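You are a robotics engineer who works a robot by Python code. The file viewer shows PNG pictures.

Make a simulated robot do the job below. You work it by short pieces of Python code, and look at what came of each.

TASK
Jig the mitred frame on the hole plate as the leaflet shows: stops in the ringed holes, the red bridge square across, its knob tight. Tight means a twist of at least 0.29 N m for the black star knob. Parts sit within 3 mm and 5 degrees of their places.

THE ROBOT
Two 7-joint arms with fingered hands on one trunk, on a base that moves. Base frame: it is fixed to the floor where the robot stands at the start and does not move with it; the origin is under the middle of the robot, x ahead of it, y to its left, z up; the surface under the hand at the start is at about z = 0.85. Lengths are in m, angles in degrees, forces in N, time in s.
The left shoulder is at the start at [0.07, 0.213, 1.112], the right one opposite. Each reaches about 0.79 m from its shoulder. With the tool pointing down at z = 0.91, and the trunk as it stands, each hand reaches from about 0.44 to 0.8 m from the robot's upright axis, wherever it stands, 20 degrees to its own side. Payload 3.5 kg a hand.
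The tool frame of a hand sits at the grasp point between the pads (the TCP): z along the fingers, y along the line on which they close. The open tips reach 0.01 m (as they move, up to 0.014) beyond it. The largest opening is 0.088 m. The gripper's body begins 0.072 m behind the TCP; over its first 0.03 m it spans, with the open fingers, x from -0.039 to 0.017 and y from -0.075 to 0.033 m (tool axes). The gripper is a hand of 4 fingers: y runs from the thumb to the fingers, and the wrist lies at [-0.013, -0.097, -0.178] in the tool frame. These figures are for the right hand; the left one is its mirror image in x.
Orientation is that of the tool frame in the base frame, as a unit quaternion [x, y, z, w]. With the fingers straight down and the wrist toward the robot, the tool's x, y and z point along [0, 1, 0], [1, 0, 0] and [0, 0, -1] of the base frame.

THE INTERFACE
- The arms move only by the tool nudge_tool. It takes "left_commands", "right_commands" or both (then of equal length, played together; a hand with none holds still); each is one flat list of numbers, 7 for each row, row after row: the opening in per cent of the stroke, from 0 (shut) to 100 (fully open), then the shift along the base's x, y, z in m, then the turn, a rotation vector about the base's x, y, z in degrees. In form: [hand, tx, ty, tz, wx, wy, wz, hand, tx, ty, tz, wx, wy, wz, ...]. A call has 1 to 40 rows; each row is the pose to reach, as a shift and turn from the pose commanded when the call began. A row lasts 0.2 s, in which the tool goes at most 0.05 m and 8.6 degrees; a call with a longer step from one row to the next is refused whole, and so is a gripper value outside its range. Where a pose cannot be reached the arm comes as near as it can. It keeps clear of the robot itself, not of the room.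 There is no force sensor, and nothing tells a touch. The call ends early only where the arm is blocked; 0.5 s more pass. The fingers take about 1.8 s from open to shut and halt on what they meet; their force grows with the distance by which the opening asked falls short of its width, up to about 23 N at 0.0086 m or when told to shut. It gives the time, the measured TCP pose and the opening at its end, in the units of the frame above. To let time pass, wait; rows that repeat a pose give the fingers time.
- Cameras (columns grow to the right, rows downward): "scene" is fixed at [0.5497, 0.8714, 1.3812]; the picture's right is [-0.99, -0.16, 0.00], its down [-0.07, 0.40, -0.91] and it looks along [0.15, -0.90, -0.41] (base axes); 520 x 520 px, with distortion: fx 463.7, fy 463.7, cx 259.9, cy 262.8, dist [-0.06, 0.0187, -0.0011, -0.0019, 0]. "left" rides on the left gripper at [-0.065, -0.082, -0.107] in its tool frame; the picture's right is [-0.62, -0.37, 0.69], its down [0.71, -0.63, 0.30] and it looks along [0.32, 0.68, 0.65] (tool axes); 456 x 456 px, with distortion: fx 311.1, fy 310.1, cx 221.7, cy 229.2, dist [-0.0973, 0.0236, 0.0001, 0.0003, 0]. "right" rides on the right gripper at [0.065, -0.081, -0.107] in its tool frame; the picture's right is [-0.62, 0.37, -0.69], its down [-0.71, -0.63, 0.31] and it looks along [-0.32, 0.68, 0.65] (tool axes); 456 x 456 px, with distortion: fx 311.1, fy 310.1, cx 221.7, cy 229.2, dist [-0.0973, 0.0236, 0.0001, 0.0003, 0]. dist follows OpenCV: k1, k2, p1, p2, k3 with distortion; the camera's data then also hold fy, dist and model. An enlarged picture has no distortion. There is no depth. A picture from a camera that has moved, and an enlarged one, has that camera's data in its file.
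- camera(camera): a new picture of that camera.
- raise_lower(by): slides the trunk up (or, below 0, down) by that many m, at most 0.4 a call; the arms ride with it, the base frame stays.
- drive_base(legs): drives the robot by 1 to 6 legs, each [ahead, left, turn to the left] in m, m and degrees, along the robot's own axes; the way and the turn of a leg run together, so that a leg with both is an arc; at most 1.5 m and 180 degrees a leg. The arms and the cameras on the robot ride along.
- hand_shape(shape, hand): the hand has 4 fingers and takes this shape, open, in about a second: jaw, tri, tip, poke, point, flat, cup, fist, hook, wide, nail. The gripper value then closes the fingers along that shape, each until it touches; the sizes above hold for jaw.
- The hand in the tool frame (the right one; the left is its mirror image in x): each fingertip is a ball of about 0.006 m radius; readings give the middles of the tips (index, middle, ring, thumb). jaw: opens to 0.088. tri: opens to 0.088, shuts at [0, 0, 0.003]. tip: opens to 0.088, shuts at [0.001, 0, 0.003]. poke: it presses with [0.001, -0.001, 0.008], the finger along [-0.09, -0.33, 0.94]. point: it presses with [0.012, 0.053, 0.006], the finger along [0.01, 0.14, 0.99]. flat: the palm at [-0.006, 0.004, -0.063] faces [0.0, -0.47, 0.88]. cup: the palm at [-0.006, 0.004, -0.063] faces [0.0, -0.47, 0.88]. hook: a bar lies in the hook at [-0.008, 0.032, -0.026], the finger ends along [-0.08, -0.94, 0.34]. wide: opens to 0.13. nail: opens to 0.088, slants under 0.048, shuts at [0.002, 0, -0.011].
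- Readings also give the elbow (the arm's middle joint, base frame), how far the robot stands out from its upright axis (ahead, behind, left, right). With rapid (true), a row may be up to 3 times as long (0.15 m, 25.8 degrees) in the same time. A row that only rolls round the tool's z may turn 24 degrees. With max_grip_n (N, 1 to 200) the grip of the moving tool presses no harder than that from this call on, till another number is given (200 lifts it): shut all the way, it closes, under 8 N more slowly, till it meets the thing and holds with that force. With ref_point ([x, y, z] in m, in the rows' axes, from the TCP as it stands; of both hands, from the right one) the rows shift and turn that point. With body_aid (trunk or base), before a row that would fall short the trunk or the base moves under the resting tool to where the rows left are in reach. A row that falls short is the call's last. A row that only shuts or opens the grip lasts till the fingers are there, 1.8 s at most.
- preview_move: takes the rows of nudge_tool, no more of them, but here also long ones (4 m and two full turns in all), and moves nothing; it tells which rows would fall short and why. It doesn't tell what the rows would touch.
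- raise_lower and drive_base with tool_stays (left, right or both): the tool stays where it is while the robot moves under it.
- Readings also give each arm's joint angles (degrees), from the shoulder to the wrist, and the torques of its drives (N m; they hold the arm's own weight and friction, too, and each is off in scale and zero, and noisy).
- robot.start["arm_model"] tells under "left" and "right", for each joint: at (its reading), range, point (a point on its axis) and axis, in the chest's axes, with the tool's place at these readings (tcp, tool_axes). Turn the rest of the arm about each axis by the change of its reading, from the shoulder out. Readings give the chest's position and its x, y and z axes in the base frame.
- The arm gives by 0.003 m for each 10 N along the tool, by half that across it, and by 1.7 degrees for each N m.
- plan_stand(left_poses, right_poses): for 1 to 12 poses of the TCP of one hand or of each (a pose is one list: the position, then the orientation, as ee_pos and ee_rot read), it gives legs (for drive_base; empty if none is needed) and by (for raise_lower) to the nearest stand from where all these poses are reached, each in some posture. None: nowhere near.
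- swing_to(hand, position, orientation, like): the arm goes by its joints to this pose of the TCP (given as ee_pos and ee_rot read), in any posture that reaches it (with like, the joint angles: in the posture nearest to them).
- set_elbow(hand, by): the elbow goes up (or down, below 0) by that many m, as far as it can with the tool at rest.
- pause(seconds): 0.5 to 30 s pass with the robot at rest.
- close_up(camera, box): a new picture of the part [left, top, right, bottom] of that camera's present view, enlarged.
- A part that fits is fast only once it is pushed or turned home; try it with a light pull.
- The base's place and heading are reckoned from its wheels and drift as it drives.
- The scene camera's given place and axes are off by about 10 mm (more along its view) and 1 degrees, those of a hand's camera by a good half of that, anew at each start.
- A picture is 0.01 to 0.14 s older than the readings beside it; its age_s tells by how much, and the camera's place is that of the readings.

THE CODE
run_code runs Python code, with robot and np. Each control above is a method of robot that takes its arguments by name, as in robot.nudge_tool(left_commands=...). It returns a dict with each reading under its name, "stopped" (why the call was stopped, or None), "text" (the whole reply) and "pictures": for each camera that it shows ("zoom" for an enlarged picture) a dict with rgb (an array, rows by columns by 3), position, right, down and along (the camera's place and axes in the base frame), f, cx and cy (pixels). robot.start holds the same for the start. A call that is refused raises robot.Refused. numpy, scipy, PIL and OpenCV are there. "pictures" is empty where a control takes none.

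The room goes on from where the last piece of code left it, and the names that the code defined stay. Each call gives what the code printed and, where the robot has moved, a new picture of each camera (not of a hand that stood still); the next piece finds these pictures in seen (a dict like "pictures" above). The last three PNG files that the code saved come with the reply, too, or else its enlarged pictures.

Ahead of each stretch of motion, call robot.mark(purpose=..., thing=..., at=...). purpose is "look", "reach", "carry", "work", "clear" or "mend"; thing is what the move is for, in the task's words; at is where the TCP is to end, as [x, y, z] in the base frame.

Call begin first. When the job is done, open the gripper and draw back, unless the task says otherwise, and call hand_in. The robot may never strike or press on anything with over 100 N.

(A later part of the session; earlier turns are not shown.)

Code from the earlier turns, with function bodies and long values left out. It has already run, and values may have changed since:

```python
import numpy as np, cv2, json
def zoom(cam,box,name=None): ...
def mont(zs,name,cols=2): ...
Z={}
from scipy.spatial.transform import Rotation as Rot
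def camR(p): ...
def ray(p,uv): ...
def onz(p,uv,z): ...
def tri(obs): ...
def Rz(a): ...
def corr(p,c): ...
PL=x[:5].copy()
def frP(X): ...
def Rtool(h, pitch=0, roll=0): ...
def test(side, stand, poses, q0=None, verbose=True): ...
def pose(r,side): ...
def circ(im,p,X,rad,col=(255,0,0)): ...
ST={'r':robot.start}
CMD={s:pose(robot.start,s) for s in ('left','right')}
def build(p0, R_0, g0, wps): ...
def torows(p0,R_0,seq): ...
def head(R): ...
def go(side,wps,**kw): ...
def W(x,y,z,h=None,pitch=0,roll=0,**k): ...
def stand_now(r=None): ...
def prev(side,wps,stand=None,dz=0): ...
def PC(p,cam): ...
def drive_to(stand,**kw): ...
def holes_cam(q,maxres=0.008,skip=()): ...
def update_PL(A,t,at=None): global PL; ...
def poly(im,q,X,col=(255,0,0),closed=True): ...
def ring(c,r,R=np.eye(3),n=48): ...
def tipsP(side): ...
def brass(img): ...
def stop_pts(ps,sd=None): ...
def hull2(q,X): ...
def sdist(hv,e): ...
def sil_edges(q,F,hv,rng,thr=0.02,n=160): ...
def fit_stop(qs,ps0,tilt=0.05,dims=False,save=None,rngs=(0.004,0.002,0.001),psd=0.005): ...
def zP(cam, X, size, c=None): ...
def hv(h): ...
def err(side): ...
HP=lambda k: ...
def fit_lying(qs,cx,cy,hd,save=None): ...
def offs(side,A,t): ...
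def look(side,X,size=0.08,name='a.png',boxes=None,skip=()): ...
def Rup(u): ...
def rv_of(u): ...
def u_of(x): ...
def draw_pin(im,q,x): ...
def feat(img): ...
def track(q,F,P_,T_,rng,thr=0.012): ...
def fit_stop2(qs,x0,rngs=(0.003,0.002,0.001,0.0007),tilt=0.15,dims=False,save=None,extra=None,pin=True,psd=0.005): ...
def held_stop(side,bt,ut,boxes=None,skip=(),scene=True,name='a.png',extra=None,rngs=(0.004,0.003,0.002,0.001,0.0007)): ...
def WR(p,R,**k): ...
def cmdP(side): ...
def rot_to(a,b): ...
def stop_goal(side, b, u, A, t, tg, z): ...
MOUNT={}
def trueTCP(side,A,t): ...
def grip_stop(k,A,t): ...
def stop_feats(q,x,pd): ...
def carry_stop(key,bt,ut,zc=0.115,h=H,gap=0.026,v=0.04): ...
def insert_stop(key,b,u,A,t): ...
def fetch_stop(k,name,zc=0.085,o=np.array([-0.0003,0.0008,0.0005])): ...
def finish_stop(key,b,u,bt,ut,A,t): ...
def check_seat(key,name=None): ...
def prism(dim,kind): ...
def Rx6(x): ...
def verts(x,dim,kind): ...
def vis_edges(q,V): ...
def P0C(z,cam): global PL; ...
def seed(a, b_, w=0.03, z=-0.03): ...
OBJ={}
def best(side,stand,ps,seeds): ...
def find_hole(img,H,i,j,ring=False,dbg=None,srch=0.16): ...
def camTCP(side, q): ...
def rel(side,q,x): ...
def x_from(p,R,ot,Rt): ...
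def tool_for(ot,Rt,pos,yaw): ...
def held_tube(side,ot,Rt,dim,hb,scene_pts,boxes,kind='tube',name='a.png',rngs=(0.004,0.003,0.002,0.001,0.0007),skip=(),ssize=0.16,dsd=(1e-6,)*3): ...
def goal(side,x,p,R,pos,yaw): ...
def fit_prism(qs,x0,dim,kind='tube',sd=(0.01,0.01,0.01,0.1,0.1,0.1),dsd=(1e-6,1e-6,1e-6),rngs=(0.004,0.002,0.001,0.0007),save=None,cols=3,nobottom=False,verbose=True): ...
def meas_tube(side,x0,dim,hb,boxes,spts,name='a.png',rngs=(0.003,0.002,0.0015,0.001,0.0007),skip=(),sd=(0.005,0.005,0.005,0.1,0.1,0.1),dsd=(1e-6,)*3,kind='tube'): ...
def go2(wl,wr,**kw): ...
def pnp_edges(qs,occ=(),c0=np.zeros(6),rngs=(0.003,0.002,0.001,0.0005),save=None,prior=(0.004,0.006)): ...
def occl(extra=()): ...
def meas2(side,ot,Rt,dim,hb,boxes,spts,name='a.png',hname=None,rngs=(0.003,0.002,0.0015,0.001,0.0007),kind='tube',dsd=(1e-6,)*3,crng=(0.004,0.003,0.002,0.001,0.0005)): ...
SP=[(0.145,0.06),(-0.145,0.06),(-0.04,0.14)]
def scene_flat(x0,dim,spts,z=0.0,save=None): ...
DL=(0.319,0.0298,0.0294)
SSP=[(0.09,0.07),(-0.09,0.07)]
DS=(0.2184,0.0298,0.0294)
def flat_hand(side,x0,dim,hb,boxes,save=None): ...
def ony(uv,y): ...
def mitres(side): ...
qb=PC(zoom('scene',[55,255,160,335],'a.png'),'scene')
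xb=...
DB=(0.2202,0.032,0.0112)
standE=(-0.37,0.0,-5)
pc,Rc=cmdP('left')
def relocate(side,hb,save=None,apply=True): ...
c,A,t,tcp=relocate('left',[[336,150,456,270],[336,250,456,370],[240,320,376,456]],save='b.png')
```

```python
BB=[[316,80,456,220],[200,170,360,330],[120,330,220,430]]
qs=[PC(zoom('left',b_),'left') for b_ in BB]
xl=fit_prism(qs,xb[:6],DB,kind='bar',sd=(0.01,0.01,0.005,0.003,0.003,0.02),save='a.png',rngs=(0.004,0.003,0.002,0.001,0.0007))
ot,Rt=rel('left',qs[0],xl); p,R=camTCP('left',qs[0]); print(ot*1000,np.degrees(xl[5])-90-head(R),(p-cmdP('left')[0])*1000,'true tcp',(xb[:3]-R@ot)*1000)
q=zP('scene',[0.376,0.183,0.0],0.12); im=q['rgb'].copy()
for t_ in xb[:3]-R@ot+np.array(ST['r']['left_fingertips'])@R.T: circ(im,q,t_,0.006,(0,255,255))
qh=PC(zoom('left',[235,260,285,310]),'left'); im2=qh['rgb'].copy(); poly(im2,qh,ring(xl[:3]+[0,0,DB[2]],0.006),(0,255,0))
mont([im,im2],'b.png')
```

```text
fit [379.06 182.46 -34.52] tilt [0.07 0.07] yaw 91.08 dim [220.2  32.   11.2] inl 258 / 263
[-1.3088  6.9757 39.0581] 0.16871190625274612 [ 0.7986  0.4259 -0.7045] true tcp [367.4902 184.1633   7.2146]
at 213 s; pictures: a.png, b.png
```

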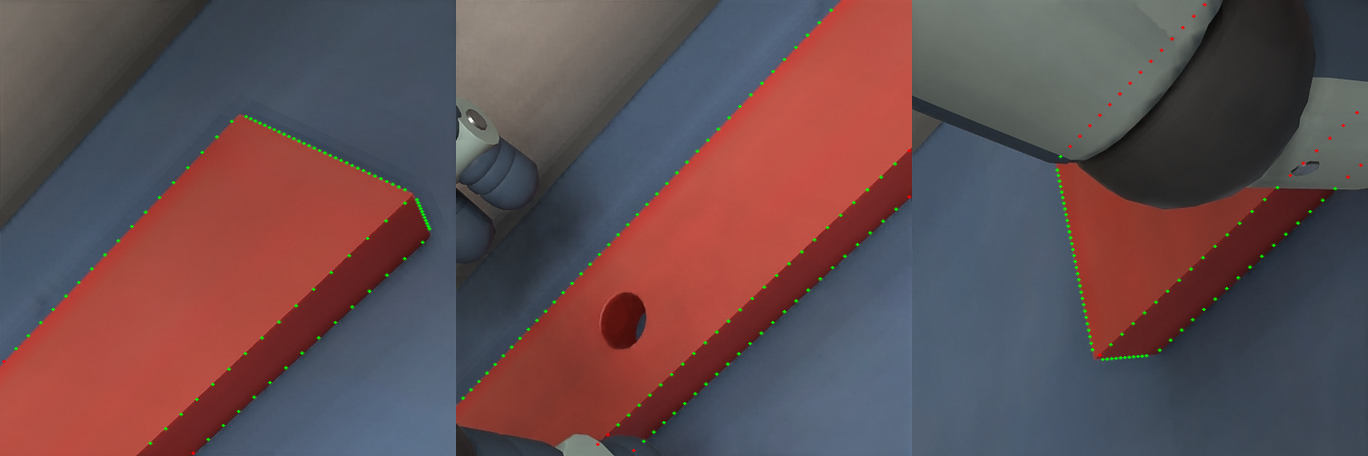

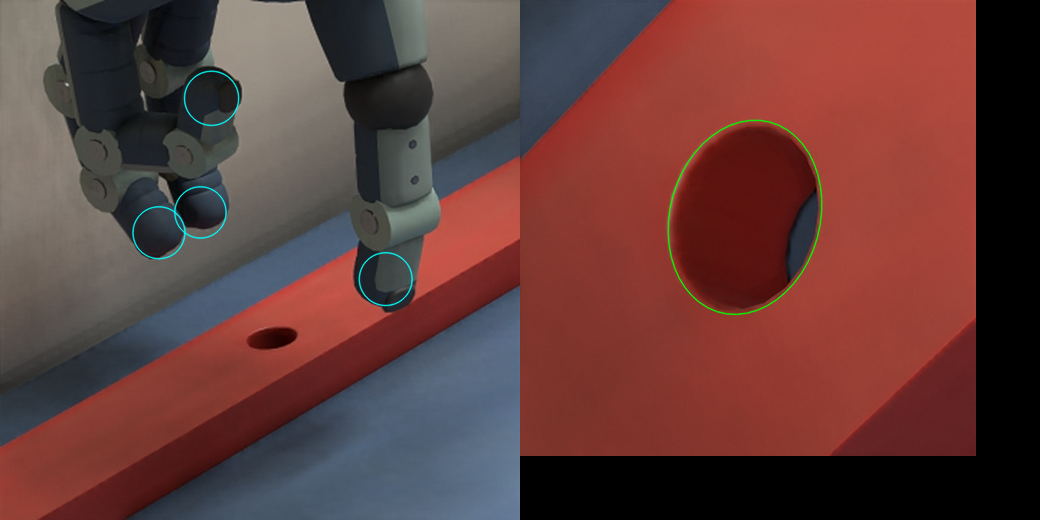

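```python
pc,Rc=cmdP('left'); want=np.array([0.0,-0.0003,0.0088]); g=pc+Rc@(ot-want)
r=go('left',[WR([g[0],g[1],pc[2]-0.011],Rc,v=0.008),WR(g,Rc,v=0.007)])
r=go('left',[dict(g=0,n=1)],max_grip_n=20); print(r['left_fingertips']); T0=np.array(r['left_joint torques'])
BB=[[306,40,456,190],[180,150,340,310],[90,320,200,430]]
qs=[PC(zoom('left',b_),'left') for b_ in BB]; p,R=camTCP('left',qs[0])
xl=fit_prism(qs,x_from(p,R,want,Rt),DB,kind='bar',sd=(0.005,0.005,0.005,0.05,0.05,0.1),save='a.png',rngs=(0.004,0.003,0.002,0.001,0.0007))
ot,Rt=rel('left',qs[0],xl); print(ot*1000); zP('scene',[0.376,0.183,-0.015],0.09); zoom('scene',[85,272,125,312],'b.png')
```

```text
t=214.7 left plate [ 0.3803  0.1816 -0.0252] head 0.84 zaxis [ 0.0351  0.0045 -0.9994] open 0.0489 meas-cmd(mm) [ 1.9462 -0.2121 -0.1872] q [105.1, 9.8, 19.0, 46.7, 18.0, -17.1, -17.9] stopped None
t=216.4 left plate [ 0.3809  0.1798 -0.026 ] head 0.75 zaxis [ 0.0335  0.0057 -0.9994] open 0.0244 meas-cmd(mm) [ 2.5463 -2.0148 -0.9872] q [105.1, 9.7, 19.0, 46.6, 17.9, -17.2, -17.9] stopped None
[[-0.0069, 0.0188, 0.0026], [0.0076, 0.0178, 0.0032], [0.0212, -0.0059, -0.0498], [0.0002, -0.0206, 0.0019]]
fit [379.63 182.3  -33.02] tilt [0.1  0.08] yaw 91.15 dim [220.2  32.   11.2] inl 249 / 250
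[ 0.8115 -0.9455  8.5125]
at 216 s; pictures: scene, left, a.png, b.png
```

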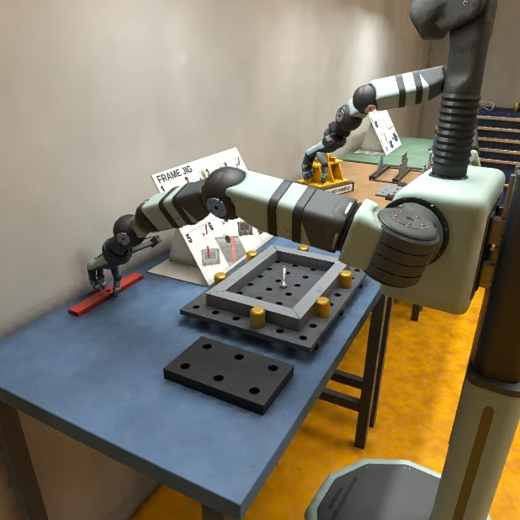

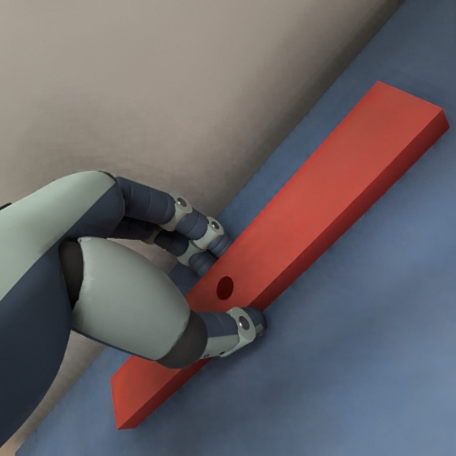

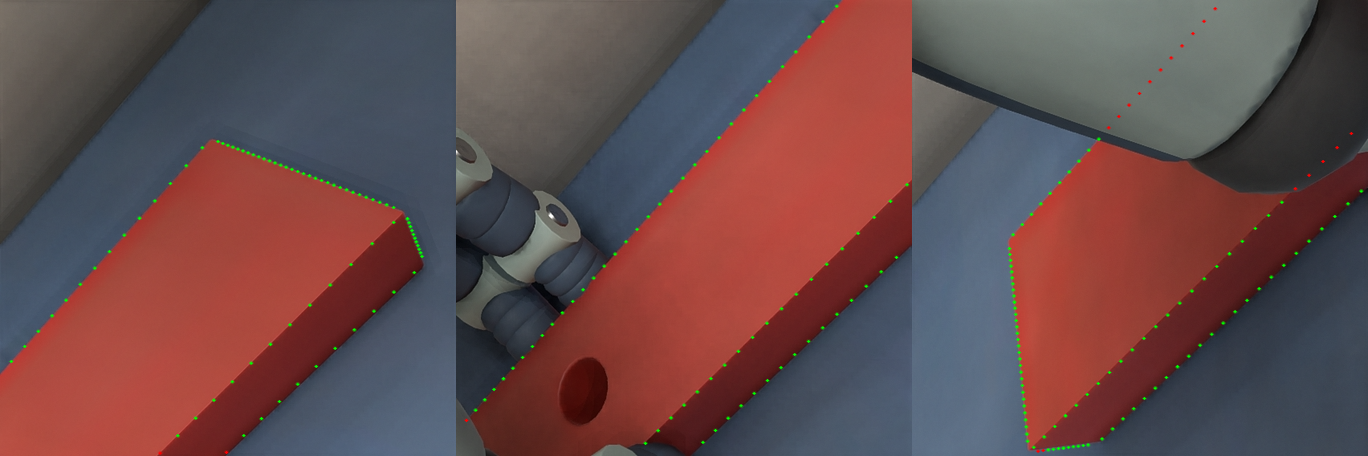

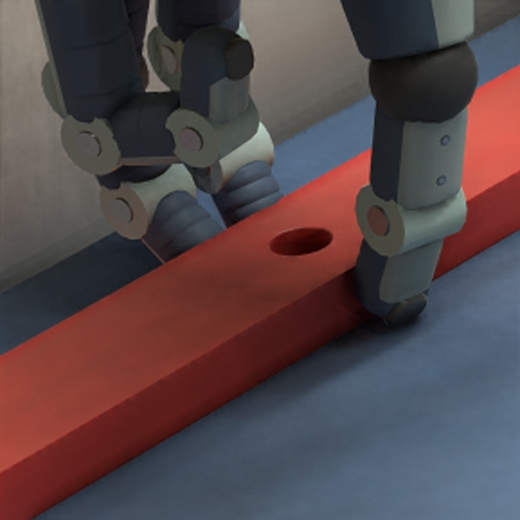

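```python
robot.mark(purpose='carry',thing='red bridge onto the stud',at=frP([0,0,0.039]).tolist())
pc,Rc=cmdP('left')
r=go('left',[WR(pc+[-0.002,0,0.014],Rc,v=0.005)]); print(r['left_fingertips'],np.array(r['left_joint torques'])-T0)
def bar_rel(ot,Rt,save=None):
    qs=[PC(zoom('left',b_),'left') for b_ in BB]; p,R=camTCP('left',qs[0])
    xl=fit_prism(qs,x_from(p,R,ot,Rt),DB,kind='bar',sd=(0.005,0.005,0.005,0.1,0.1,0.1),save=save,rngs=(0.004,0.003,0.002,0.001,0.0007))
    ot,Rt=rel('left',qs[0],xl); print(ot*1000); return ot,Rt
ot,Rt=bar_rel(ot,Rt)
r=robot.pause(seconds=1.0); ST['r']=r
ot,Rt=bar_rel(ot,Rt,'a.png'); zoom('scene',[85,268,125,308],'b.png')
```

```text
t=218.1 left plate [ 0.376   0.1791 -0.012 ] head 0.75 zaxis [ 0.0335  0.0057 -0.9994] open 0.0220 meas-cmd(mm) [-0.3871 -2.7087 -0.9872] q [108.2, 10.2, 19.0, 50.1, 18.7, -16.7, -17.7] stopped None
[[-0.0069, 0.0188, 0.0026], [0.0078, 0.0176, 0.0043], [0.0211, -0.003, -0.0553], [0.0002, -0.0206, 0.0019]] [ 5.09 -0.01  0.93 -2.2  -0.39  0.77  0.07]
fit [375.58 181.11 -20.78] tilt [-1.64 -0.57] yaw 92.54 dim [220.2  32.   11.2] inl 237 / 241
[ 0.744  -1.2091  9.0851]
fit [375.97 181.72 -21.  ] tilt [-1.58 -0.63] yaw 90.88 dim [220.2  32.   11.2] inl 251 / 256
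[ 0.9366 -1.0131  9.2498]
at 219 s; pictures: scene, left, a.png, b.png
```

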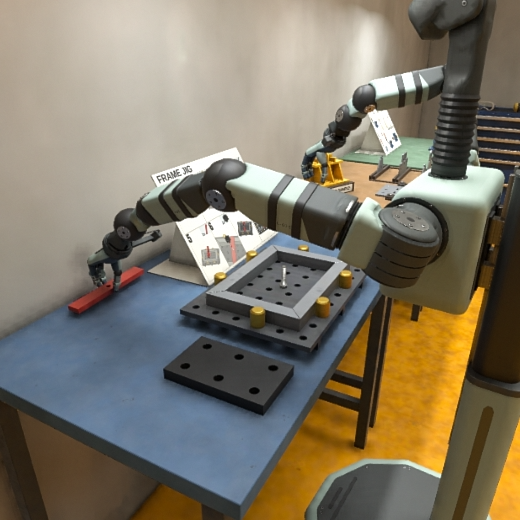

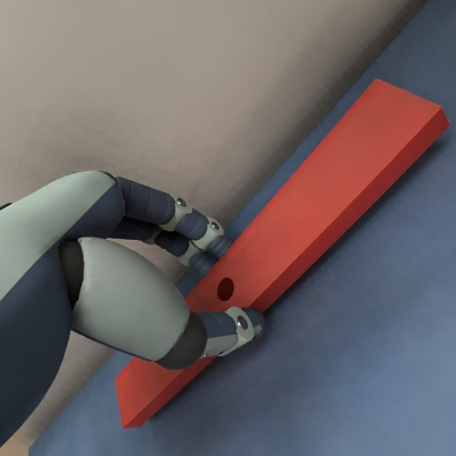

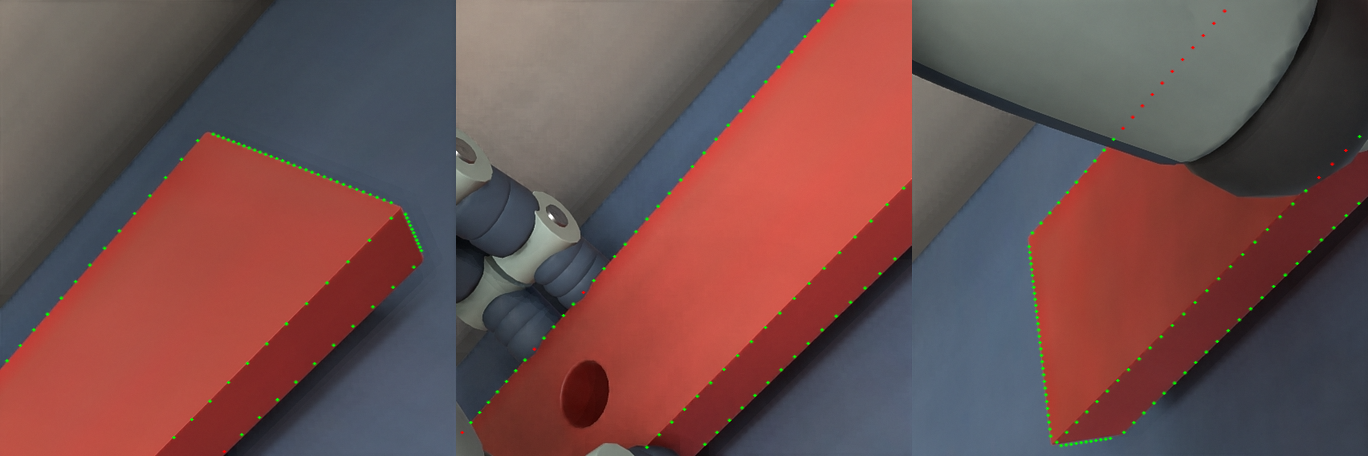

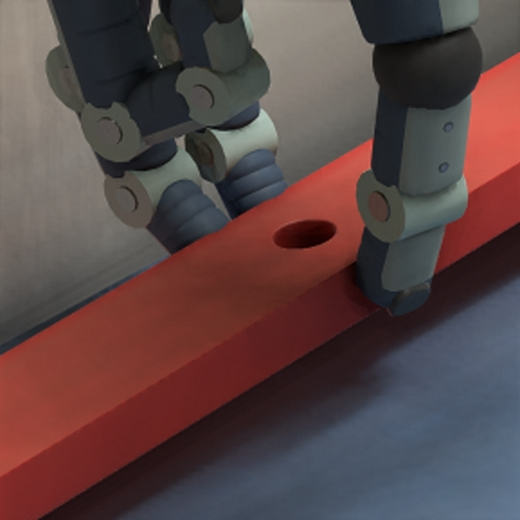

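```python
pg,Rg=tool_for(ot,Rt,[0,0,0.060],0); pc,Rc=cmdP('left'); print(head(Rg),Rg[:,2])
dR=Rot.from_matrix(Rg@Rc.T).as_rotvec(); Rf=lambda f:Rot.from_rotvec(dR*f).as_matrix()@Rc
wL=[WR(pc+[-0.006,0.002,0.015],Rc,v=0.01,b=0.007),WR([0.32,0.2,0.06],Rc,v=0.022,b=0.03),WR([0.16,0.175,0.088],Rf(0.1),v=0.03,w=4,b=0.06),WR([pg[0]+0.003,pg[1]+0.004,0.09],Rf(0.97),v=0.025,w=6,b=0.012),WR(pg,Rg,v=0.007)]
o=robot.preview_move(left_commands=torows(*CMD['left'],build(*CMD['left'],0,wL))); print(o['text'],len(build(*CMD['left'],0,wL)))
if 'every row' in o['text']:
    r=go('left',wL); print(r['left_fingertips'])
```

```text
-90.04989056447246 [ 0.0307 -0.0248 -0.9991]
every row is in reach
left fingertips at the last pose, as now bent (base frame): [[0.621, -0.103, 0.952], [0.635, -0.109, 0.952], [0.653, -0.091, 1.01], [0.641, -0.07, 0.952]] 27
t=225.7 left plate [-0.0018 -0.0016  0.0686] head -89.79 zaxis [ 0.0262 -0.0241 -0.9994] open 0.0218 meas-cmd(mm) [-0.5848 -0.7717 -0.6111] q [145.9, 25.1, 32.9, 129.4, 1.2, -14.5, -72.8] stopped None
[[-0.0068, 0.0165, 0.0031], [0.0074, 0.0168, 0.0026], [0.0211, -0.003, -0.0553], [-0.0003, -0.0211, 0.0029]]
at 226 s; pictures: scene, left
```

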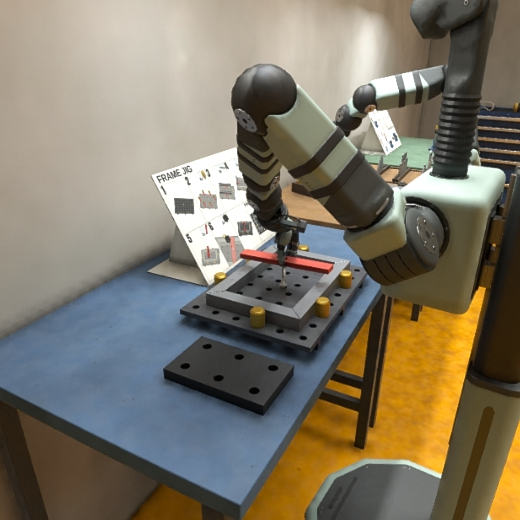

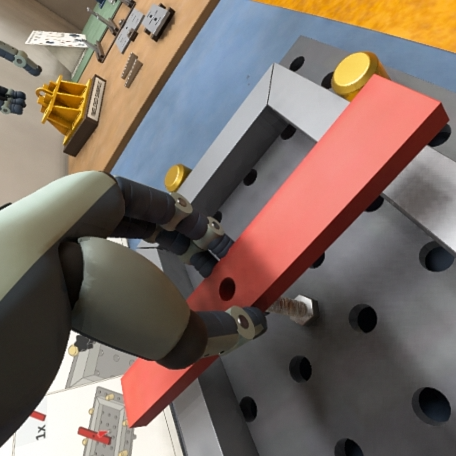

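```python
print('stud top',tri([(PC(Z['stud'],'scene'),(243.5,127)),(P0C(Z['rstud'],'right'),(201,104))]))
BHB=[[306,190,456,340],[306,306,456,456],[210,306,360,456],[200,30,350,200]]
def meas_bar(ot,Rt,name='a.png',rngs=(0.004,0.003,0.002,0.001,0.0007)):
    x,ot,Rt,p,R=meas2('left',ot,Rt,DB,BHB,BB,[(0.095,0.07),(-0.095,0.07),(0,0.08)],name=name,kind='bar',rngs=rngs,crng=(0.005,0.004,0.003,0.002,0.001,0.0005))
    return x,ot,Rt,p,R
x,ot,Rt,p,R=meas_bar(ot,Rt)
```

```text
stud top (array([-0.0001, -0.    ,  0.0538]), [0.0004, 0.0004])
edges 370 / 395 d mm [-1.6787 -1.7347 -3.1358] deg [-0.0702  0.1046  0.0247] sd [0.1298 0.0709 0.0421]
fit [-2.04 -0.94 61.72] tilt [-0.25  1.93] yaw 0.26 dim [220.2  32.   11.2] inl 249 / 252
fit [-2.26 -1.19 61.48] tilt [-0.49  1.8 ] yaw 0.38 dim [220.2  32.   11.2] inl 543 / 564
in tool [ 0.091  -0.8965  9.9948] tcp-cmd [-1.3849 -1.0789  2.2486]
at 226 s; pictures: a.png
```

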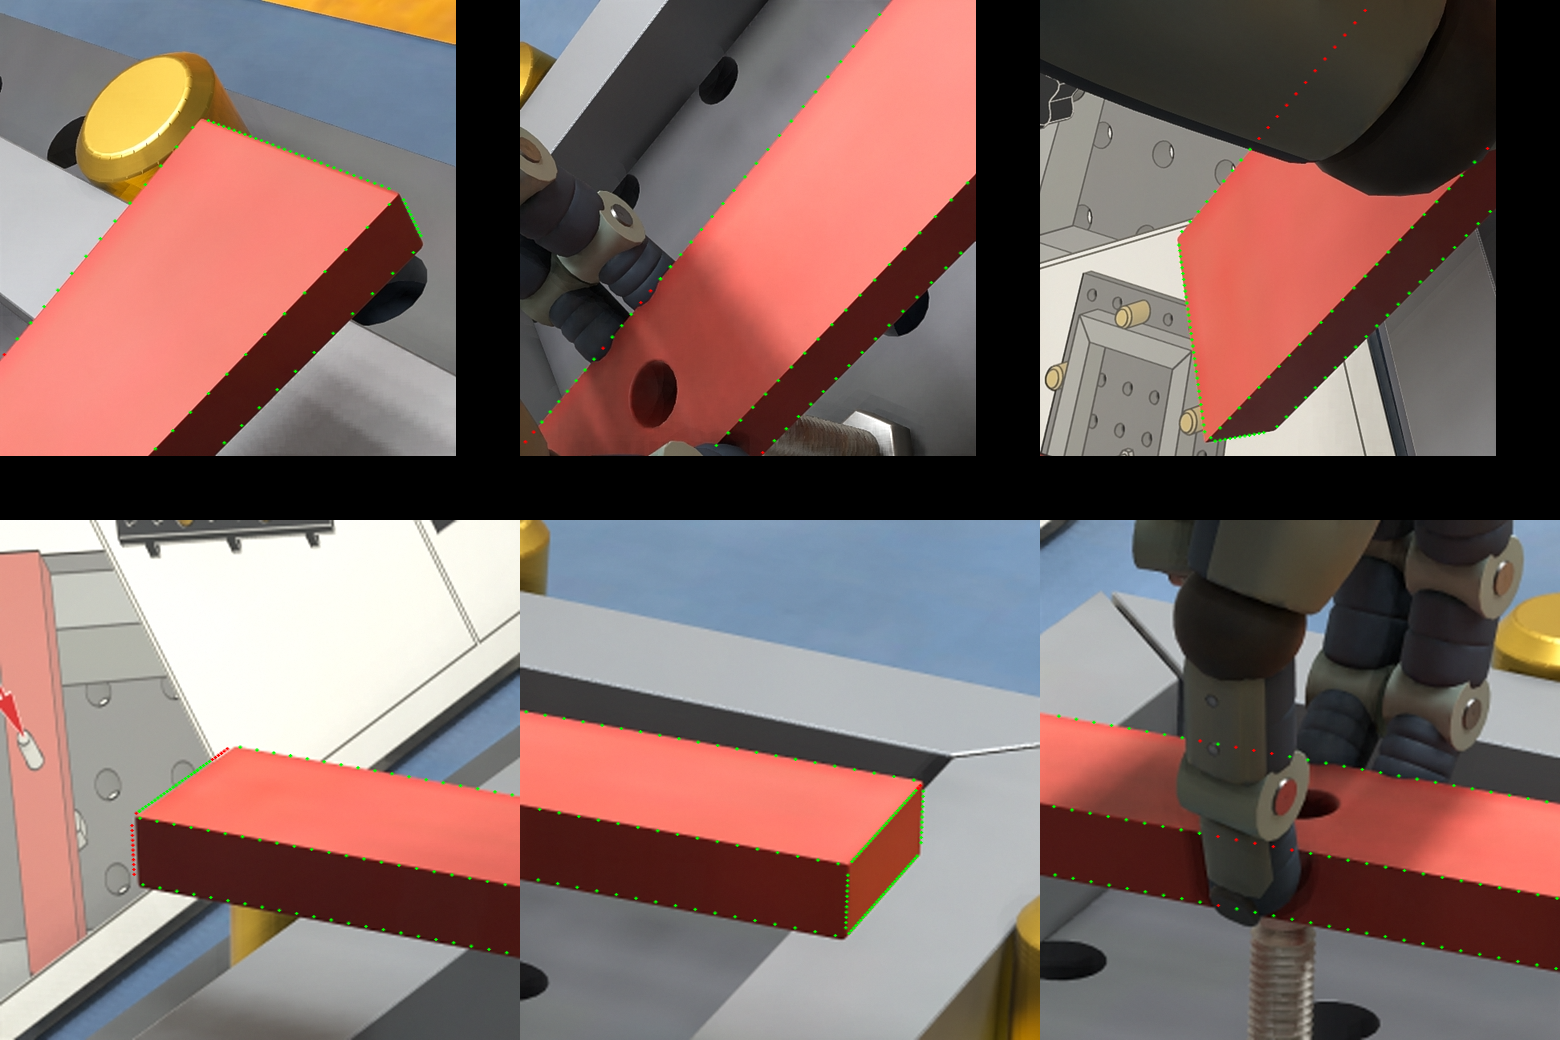

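```python
DB=(0.2198,0.032,0.0112)
xm=x.copy(); xm[0]=-0.0024
pn,Rn=goal('left',xm,p,R,[0,0,0.0555],0)
r=go('left',[WR(pn,Rn,n=3)])
x,ot,Rt,p,R=meas_bar(ot,Rt,rngs=(0.003,0.002,0.001,0.0007))
```

```text
t=226.7 left plate [ 0.0018 -0.0015  0.0622] head -90.50 zaxis [ 0.0571 -0.0153 -0.9983] open 0.0218 meas-cmd(mm) [ 0.9074 -1.8547 -1.0141] q [145.4, 24.2, 32.6, 129.7, 1.3, -12.6, -74.6] stopped None
edges 330 / 370 d mm [-1.2512 -0.5542 -1.6821] deg [ 0.2478  0.0988 -0.0822] sd [0.1352 0.0752 0.0406]
fit [ 0.39 -0.54 55.3 ] tilt [0.24 0.37] yaw -0.49 dim [219.8  32.   11.2] inl 250 / 253
fit [ 0.2  -0.84 54.95] tilt [-0.06  0.33] yaw -0.41 dim [219.8  32.   11.2] inl 531 / 572
in tool [-0.1143 -0.9163  9.9793] tcp-cmd [-1.0954 -1.9383  1.6914]
at 227 s; pictures: scene, left, a.png
```

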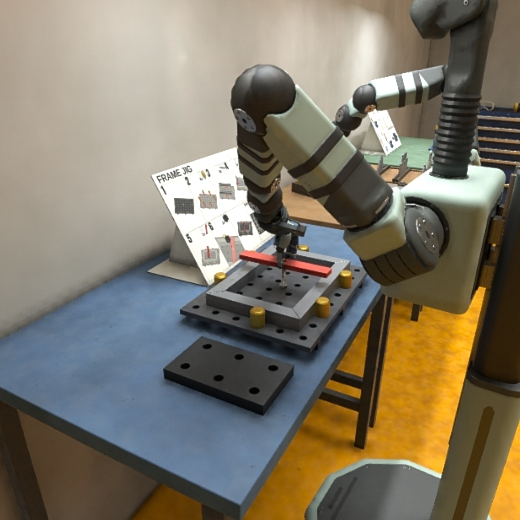

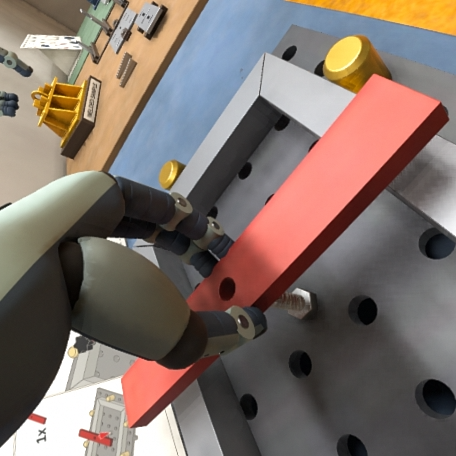

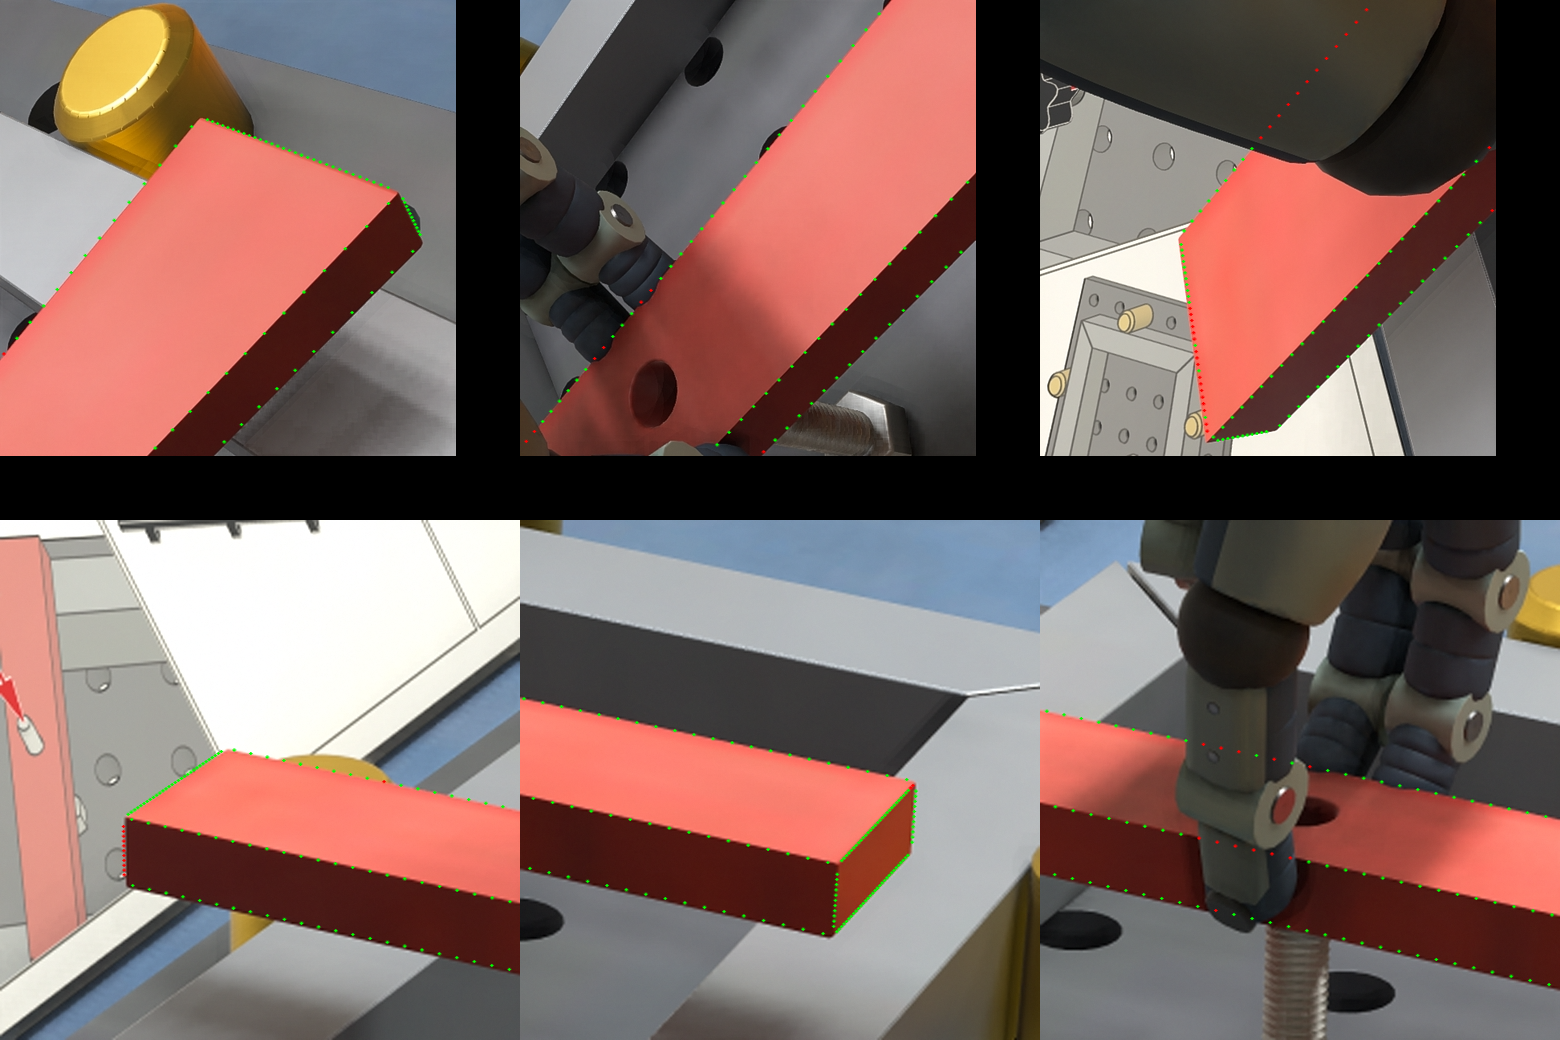

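```python
xm=x.copy(); xm[:3]=[0.0002,-0.0007,0.0551]
pn,Rn=goal('left',xm,p,R,[0,0,0.0545],0)
r=go('left',[WR(pn,Rn,n=1),WR(pn+[0,0,-0.0045],Rn,n=2)])
x,ot,Rt,p,R=meas_bar(ot,Rt,rngs=(0.003,0.002,0.001,0.0007))
```

```text
t=227.7 left plate [ 0.0009 -0.0012  0.0578] head -89.92 zaxis [ 0.0673 -0.0153 -0.9976] open 0.0216 meas-cmd(mm) [ 0.3031 -2.1935 -0.3106] q [145.0, 24.2, 32.3, 130.5, 1.3, -10.7, -74.9] stopped None
edges 345 / 382 d mm [-1.104  -1.4564 -2.5367] deg [-0.0256 -0.0087 -0.036 ] sd [0.1259 0.0708 0.037 ]
fit [ 0.65  0.33 50.98] tilt [ 0.27 -0.52] yaw 0.27 dim [219.8  32.   11.2] inl 250 / 252
fit [ 0.34 -0.12 50.42] tilt [-0.11 -0.8 ] yaw 0.46 dim [219.8  32.   11.2] inl 562 / 574
in tool [-0.2574 -0.834  10.1384] tcp-cmd [-0.6988 -1.8304  2.4302]
at 228 s; pictures: scene, left, a.png
```

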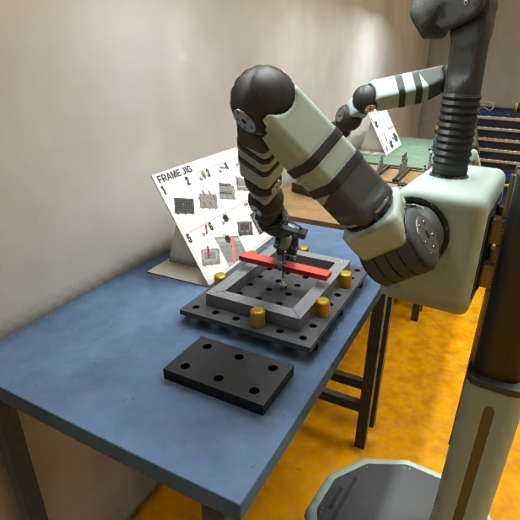

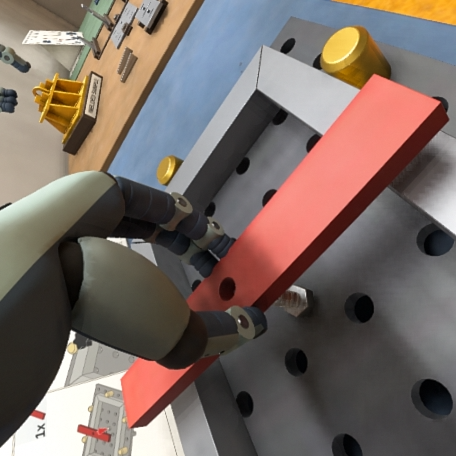

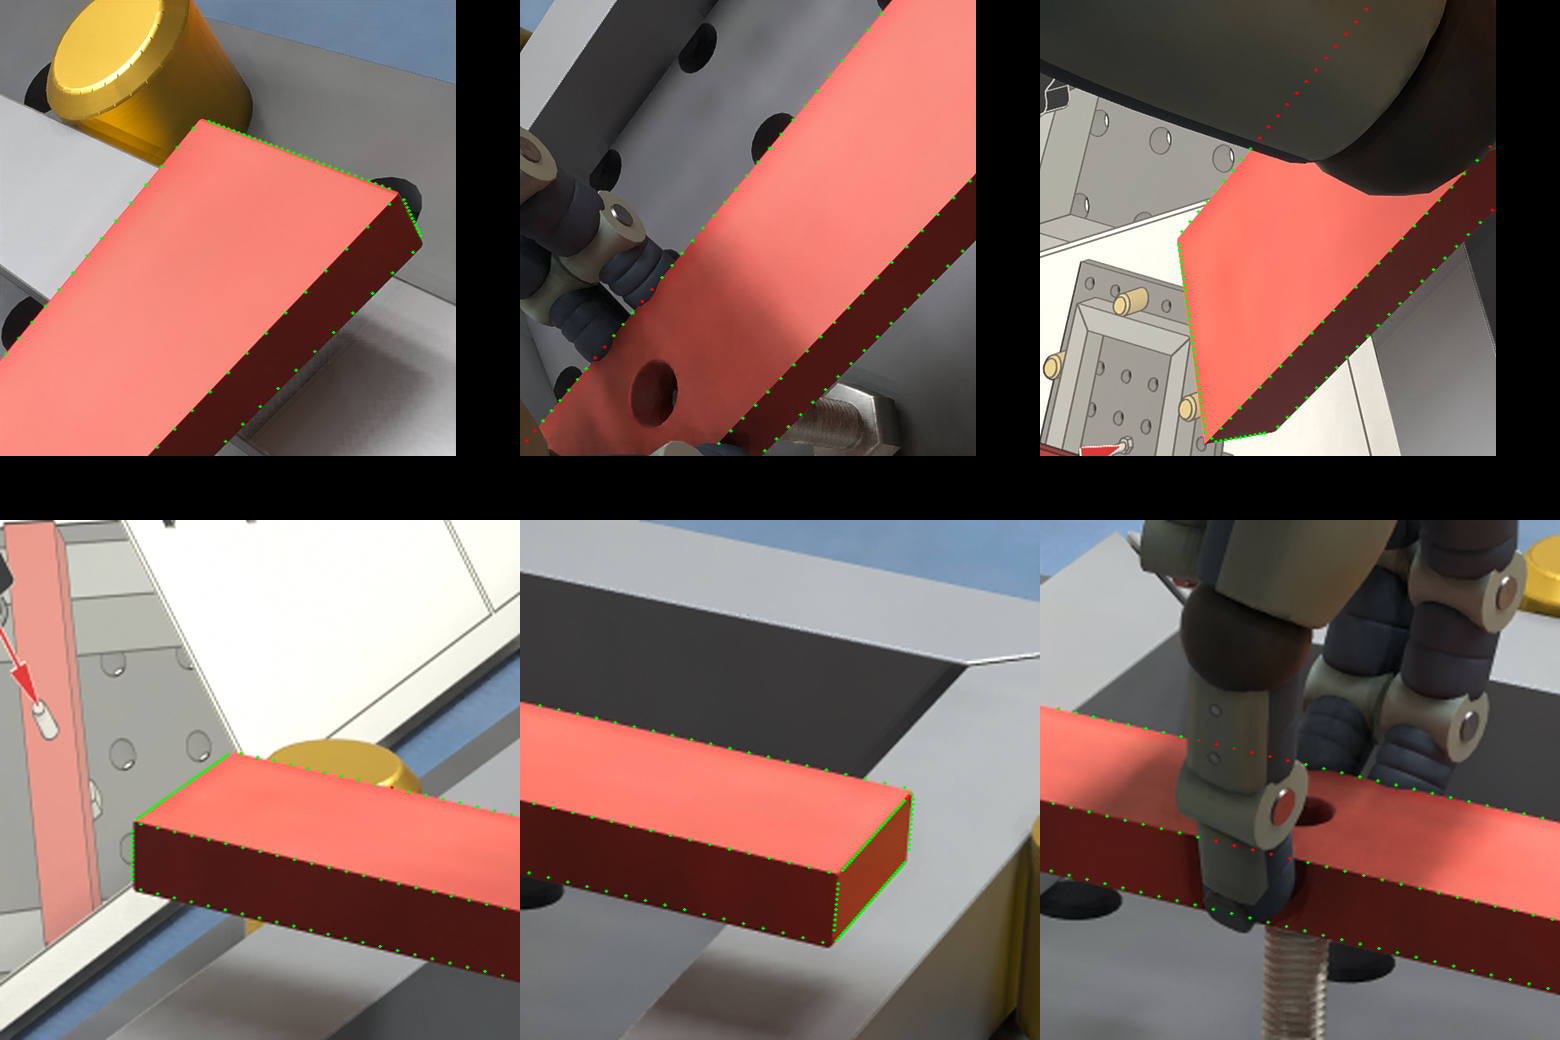

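```python
xm=x.copy(); xm[:3]=[0.0003,0,0.0506]
pn,Rn=goal('left',xm,p,R,[0,0,0.028],0.2)
r=go('left',[WR(pn+[0,0,0.006],Rn,v=0.0055),WR(pn,Rn,v=0.003)])
x,ot,Rt,p,R=meas_bar(ot,Rt,rngs=(0.003,0.002,0.001,0.0007))
```

```text
t=229.1 left plate [0.0007 0.001  0.0375] head -90.49 zaxis [ 0.0548 -0.0136 -0.9984] open 0.0212 meas-cmd(mm) [ 0.2791 -0.0253  1.9865] q [141.1, 23.2, 31.3, 129.5, 0.3, -9.1, -77.2] stopped None
edges 340 / 379 d mm [-0.0921 -0.3003 -3.5699] deg [-0.05    0.2088 -0.0204] sd [0.0971 0.0639 0.0327]
fit [ 0.32  0.61 30.53] tilt [0.27 0.  ] yaw -0.67 dim [219.8  32.   11.2] inl 250 / 250
fit [ 0.18  0.36 30.22] tilt [ 0.02 -0.1 ] yaw -0.57 dim [219.8  32.   11.2] inl 565 / 578
in tool [-0.5153 -1.0415  9.5785] tcp-cmd [-0.2565 -1.567   4.2866]
at 229 s; pictures: scene, left, a.png
```

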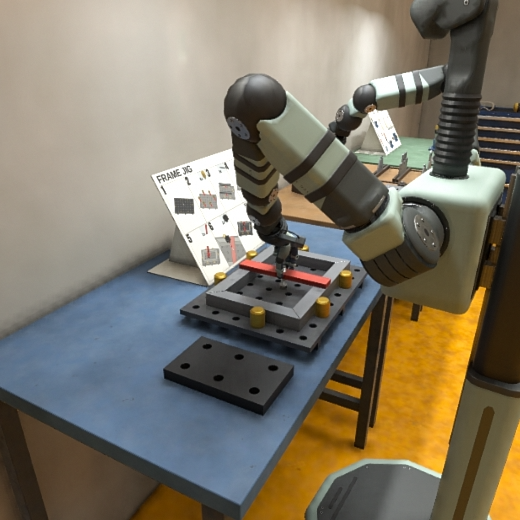

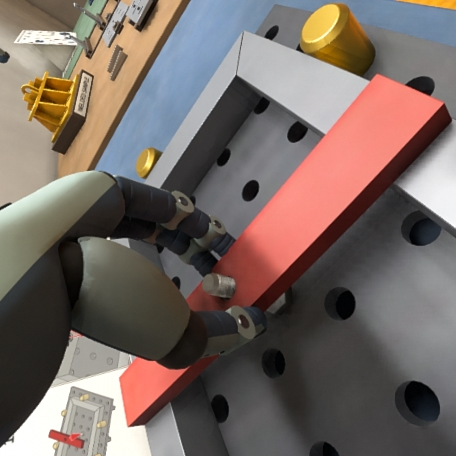

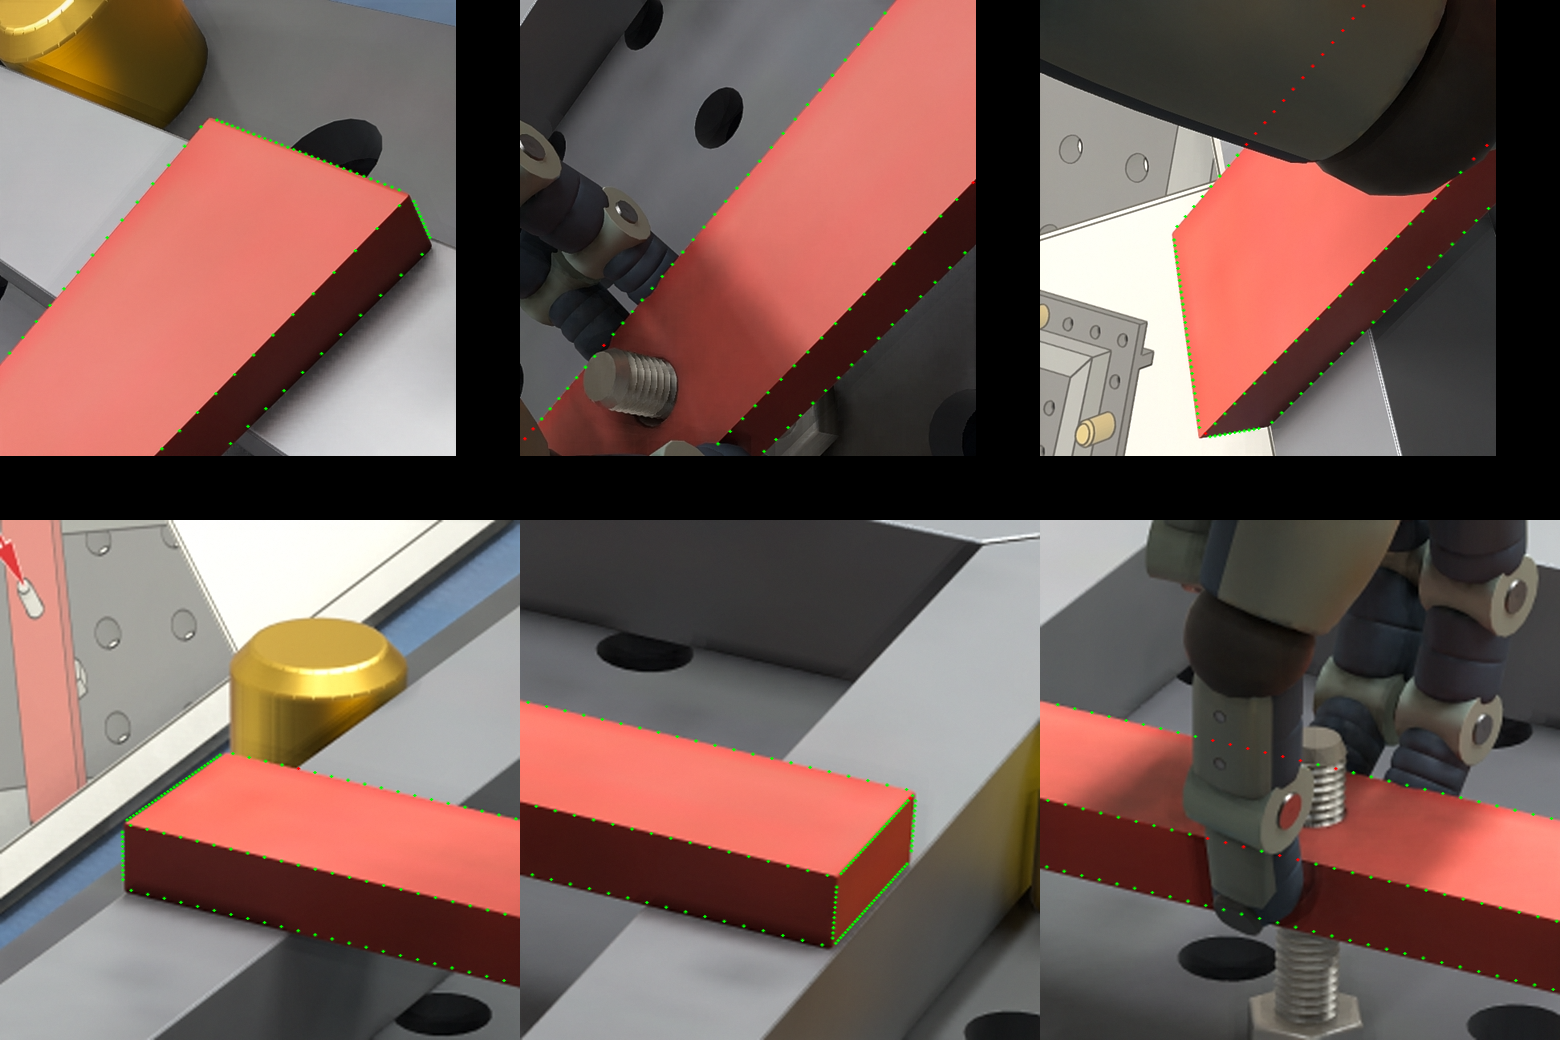

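```python
OBJ['bridge']=x.copy()
Z['k3']=PC(zoom('right',[174,165,228,219],'a.png'),'right')
print(Z['k3']['position'],Z['k2P']['position'])
CMD['right']=pose(ST['r'],'right')
def roll_range(stand,h0=60,dz=0):
    out=[]
    for sgn in (1,-1):
        hs=list(range(h0,h0+sgn*215,sgn*10)); r=ST['r']; p0,R_0=CMD['right']; seq=[]
        for w in [W(0.1,-0.25,0.14,0),W(0,0,0.12,h0)]+[W(0,0,0.07,h) for h in hs]:
            p=w['p'];R=w['R']
            if stand is not None:
                x_,y_,h_=r['robot x, y, heading']; sp=frP([stand[0],stand[1],0]); sp[2]=0; A_=Rz(h_-(stand[2]+PL[3])); p=A_@(p-sp)+[x_,y_,-dz]; R=A_@R
            seq.append((p,R,50))
        t=robot.preview_move(right_commands=torows(p0,R_0,seq))['text'].split('\n')[0]; print(stand,sgn,t[:260])
roll_range(None)
```

```text
[ 0.0257 -0.2797  0.2728] [-0.1703 -0.2955  0.347 ]
None 1 right hand would fall short: row 17, 18, 19, 20, 21, 22, 23, 24 (row 17: the arm would meet the robot's body; short by 0.0 m and 10.0 degrees; no clear posture reaches the last pose from here; it does with the base 0.0 m ahead and 0.1 to the left; it does with
None -1 right hand would fall short: row 13, 14, 15, 16, 17, 18, 19, 20, 21, 22, 23, 24 (row 13: the arm would meet the other arm; short by 0.0 m and 10.0 degrees; the last pose is in reach with the trunk moved by -0.1 m; with body_aid the robot looks for a place from
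at 229 s; pictures: scene, a.png
```

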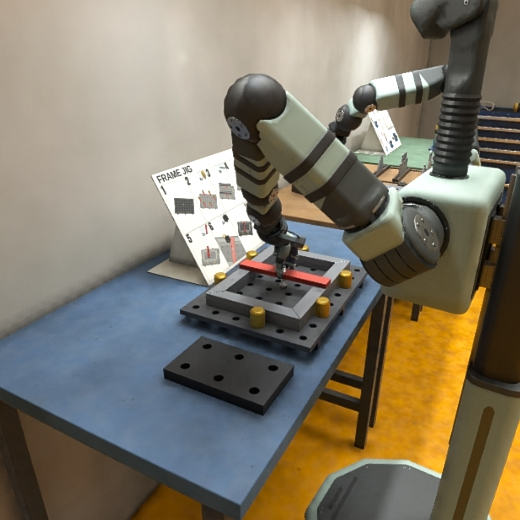

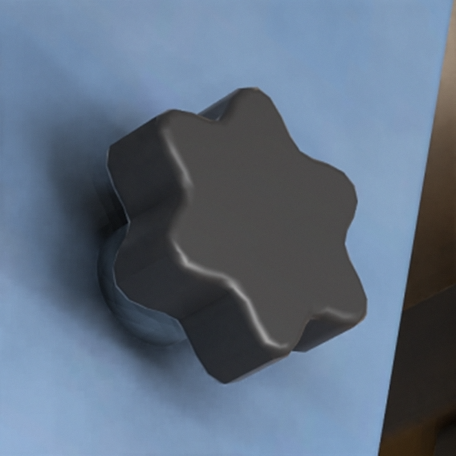

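```python
t3=[(170,112),(250,90),(354,198),(365,312),(280,353),(176,245)]; t2=[(205,127),(268,133),(325,220),(317,294),(247,304),(194,205)]
Xs=np.array([tri([(Z['k3'],a),(Z['k2P'],b_)])[0] for a,b_ in zip(t3,t2)]); print(Xs,Xs.mean(0))
for z in (-0.005,0.0,0.005,0.01):
    X=onz(Z['k3'],t3,z); c_=X.mean(0); d=X-c_
    Xb=onz(Z['k3'],[(109,150),(222,383),(116,275)],z-0.016)
    print(z,c_,np.linalg.norm(d,axis=1),np.degrees(np.arctan2(d[:,1],d[:,0]))%60,'k2',onz(Z['k2P'],t2,z).mean(0),'hub',np.linalg.norm((onz(Z['k3'],[(98,270),(115,320),(160,346)],-0.0316)-c_)[:,:2],axis=1), 'low lobes',np.linalg.norm((Xb-c_)[:,:2],axis=1))
```

```text
[[ 0.3005 -0.449  -0.0042]
 [ 0.3152 -0.4631 -0.0029]
 [ 0.3074 -0.4871 -0.0013]
 [ 0.2899 -0.4959 -0.0045]
 [ 0.2767 -0.4842 -0.0112]
 [ 0.2781 -0.4563 -0.0048]] [ 0.2946 -0.4726 -0.0048]
-0.005 [ 0.2952 -0.473  -0.005 ] [0.0239 0.0236 0.0231 0.0239 0.0244 0.0232] [14.1257 22.0667 13.4508 18.8967 18.6512 15.675 ] k2 [ 0.2947 -0.4724 -0.005 ] hub [0.0149 0.0161 0.0136] low lobes [0.024  0.0234 0.0218]
0.0 [ 0.2904 -0.4695  0.    ] [0.0235 0.0231 0.0227 0.0235 0.0239 0.0228] [14.1257 22.0667 13.4508 18.8967 18.6512 15.675 ] k2 [ 0.2881 -0.4699  0.    ] hub [0.0099 0.0102 0.0103] low lobes [0.0234 0.0229 0.0211]
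0.005 [ 0.2855 -0.466   0.005 ] [0.0231 0.0227 0.0223 0.0231 0.0235 0.0224] [14.1257 22.0667 13.4508 18.8967 18.6512 15.675 ] k2 [ 0.2815 -0.4674  0.005 ] hub [0.0067 0.0045 0.0099] low lobes [0.0229 0.0223 0.0205]
0.01 [ 0.2807 -0.4626  0.01  ] [0.0226 0.0223 0.0219 0.0227 0.023  0.0219] [14.1257 22.0667 13.4508 18.8967 18.6512 15.675 ] k2 [ 0.2749 -0.4649  0.01  ] hub [0.008  0.0028 0.0127] low lobes [0.0224 0.0217 0.0198]
at 229 s; pictures: none, as the robot has not moved
```

```python
print('leaflet top right',ony((237.3,147.8),-0.383),'top left',ony((151,176),0.04))
qr=PC(robot.camera(camera='right')['pictures']['right'],'right')
print('br corner',onz(qr,(121,221),-0.0305))
d=ray(qr,(307,0))[0]; o=qr['position']; print('edge point',o+d*(-0.385-o[1])/d[1])
KN=np.array([0.291,-0.470,-0.001])
for h in (-13,0):
    o=prev('right',[W(0.2,-0.48,0.1,h),W(0.291,-0.47,0.04,h),W(0.291,-0.47,-0.006,h)])
    test('right',(*stand_now(),1.111),[('k',(0.291,-0.47,-0.006,h))],q0=np.array([110,10,-10,50,-10,-20,10.]))
    R=Rtool(h); print('camera',KN+[0,0,-0.005]+R@MOUNT['right'][0])
zoom('scene',[270,205,320,255],'a.png')
```

```text
leaflet top right [ 0.3457 -0.383   0.2309] top left [0.3356 0.04   0.2316]
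br corner [[ 0.2036 -0.3849 -0.0305]]
edge point [ 0.3565 -0.385   0.216 ]
every row is in reach
right fingertips at the last pose, as now bent (base frame): [[0.793, -0.635, 0.877], [0.785, -0.648, 0.877], [0.779, -0.661, 0.879], [0.736, -0.608, 0.876]]
k          err   0.0  0.0 margin  37.5 [105  19 -14  39 -17 -27   2] elbow [ 0.34 -0.31  0.05]
camera [ 0.2263 -0.3873  0.1009]
every row is in reach
right fingertips at the last pose, as now bent (base frame): [[0.795, -0.628, 0.877], [0.79, -0.643, 0.877], [0.787, -0.656, 0.879], [0.733, -0.614, 0.876]]
k          err   0.0  0.0 margin  24.3 [ 98  24  -6  26 -24 -36  -9] elbow [ 0.34 -0.34  0.01]
camera [ 0.2094 -0.404   0.1009]
at 229 s; pictures: scene, a.png
```

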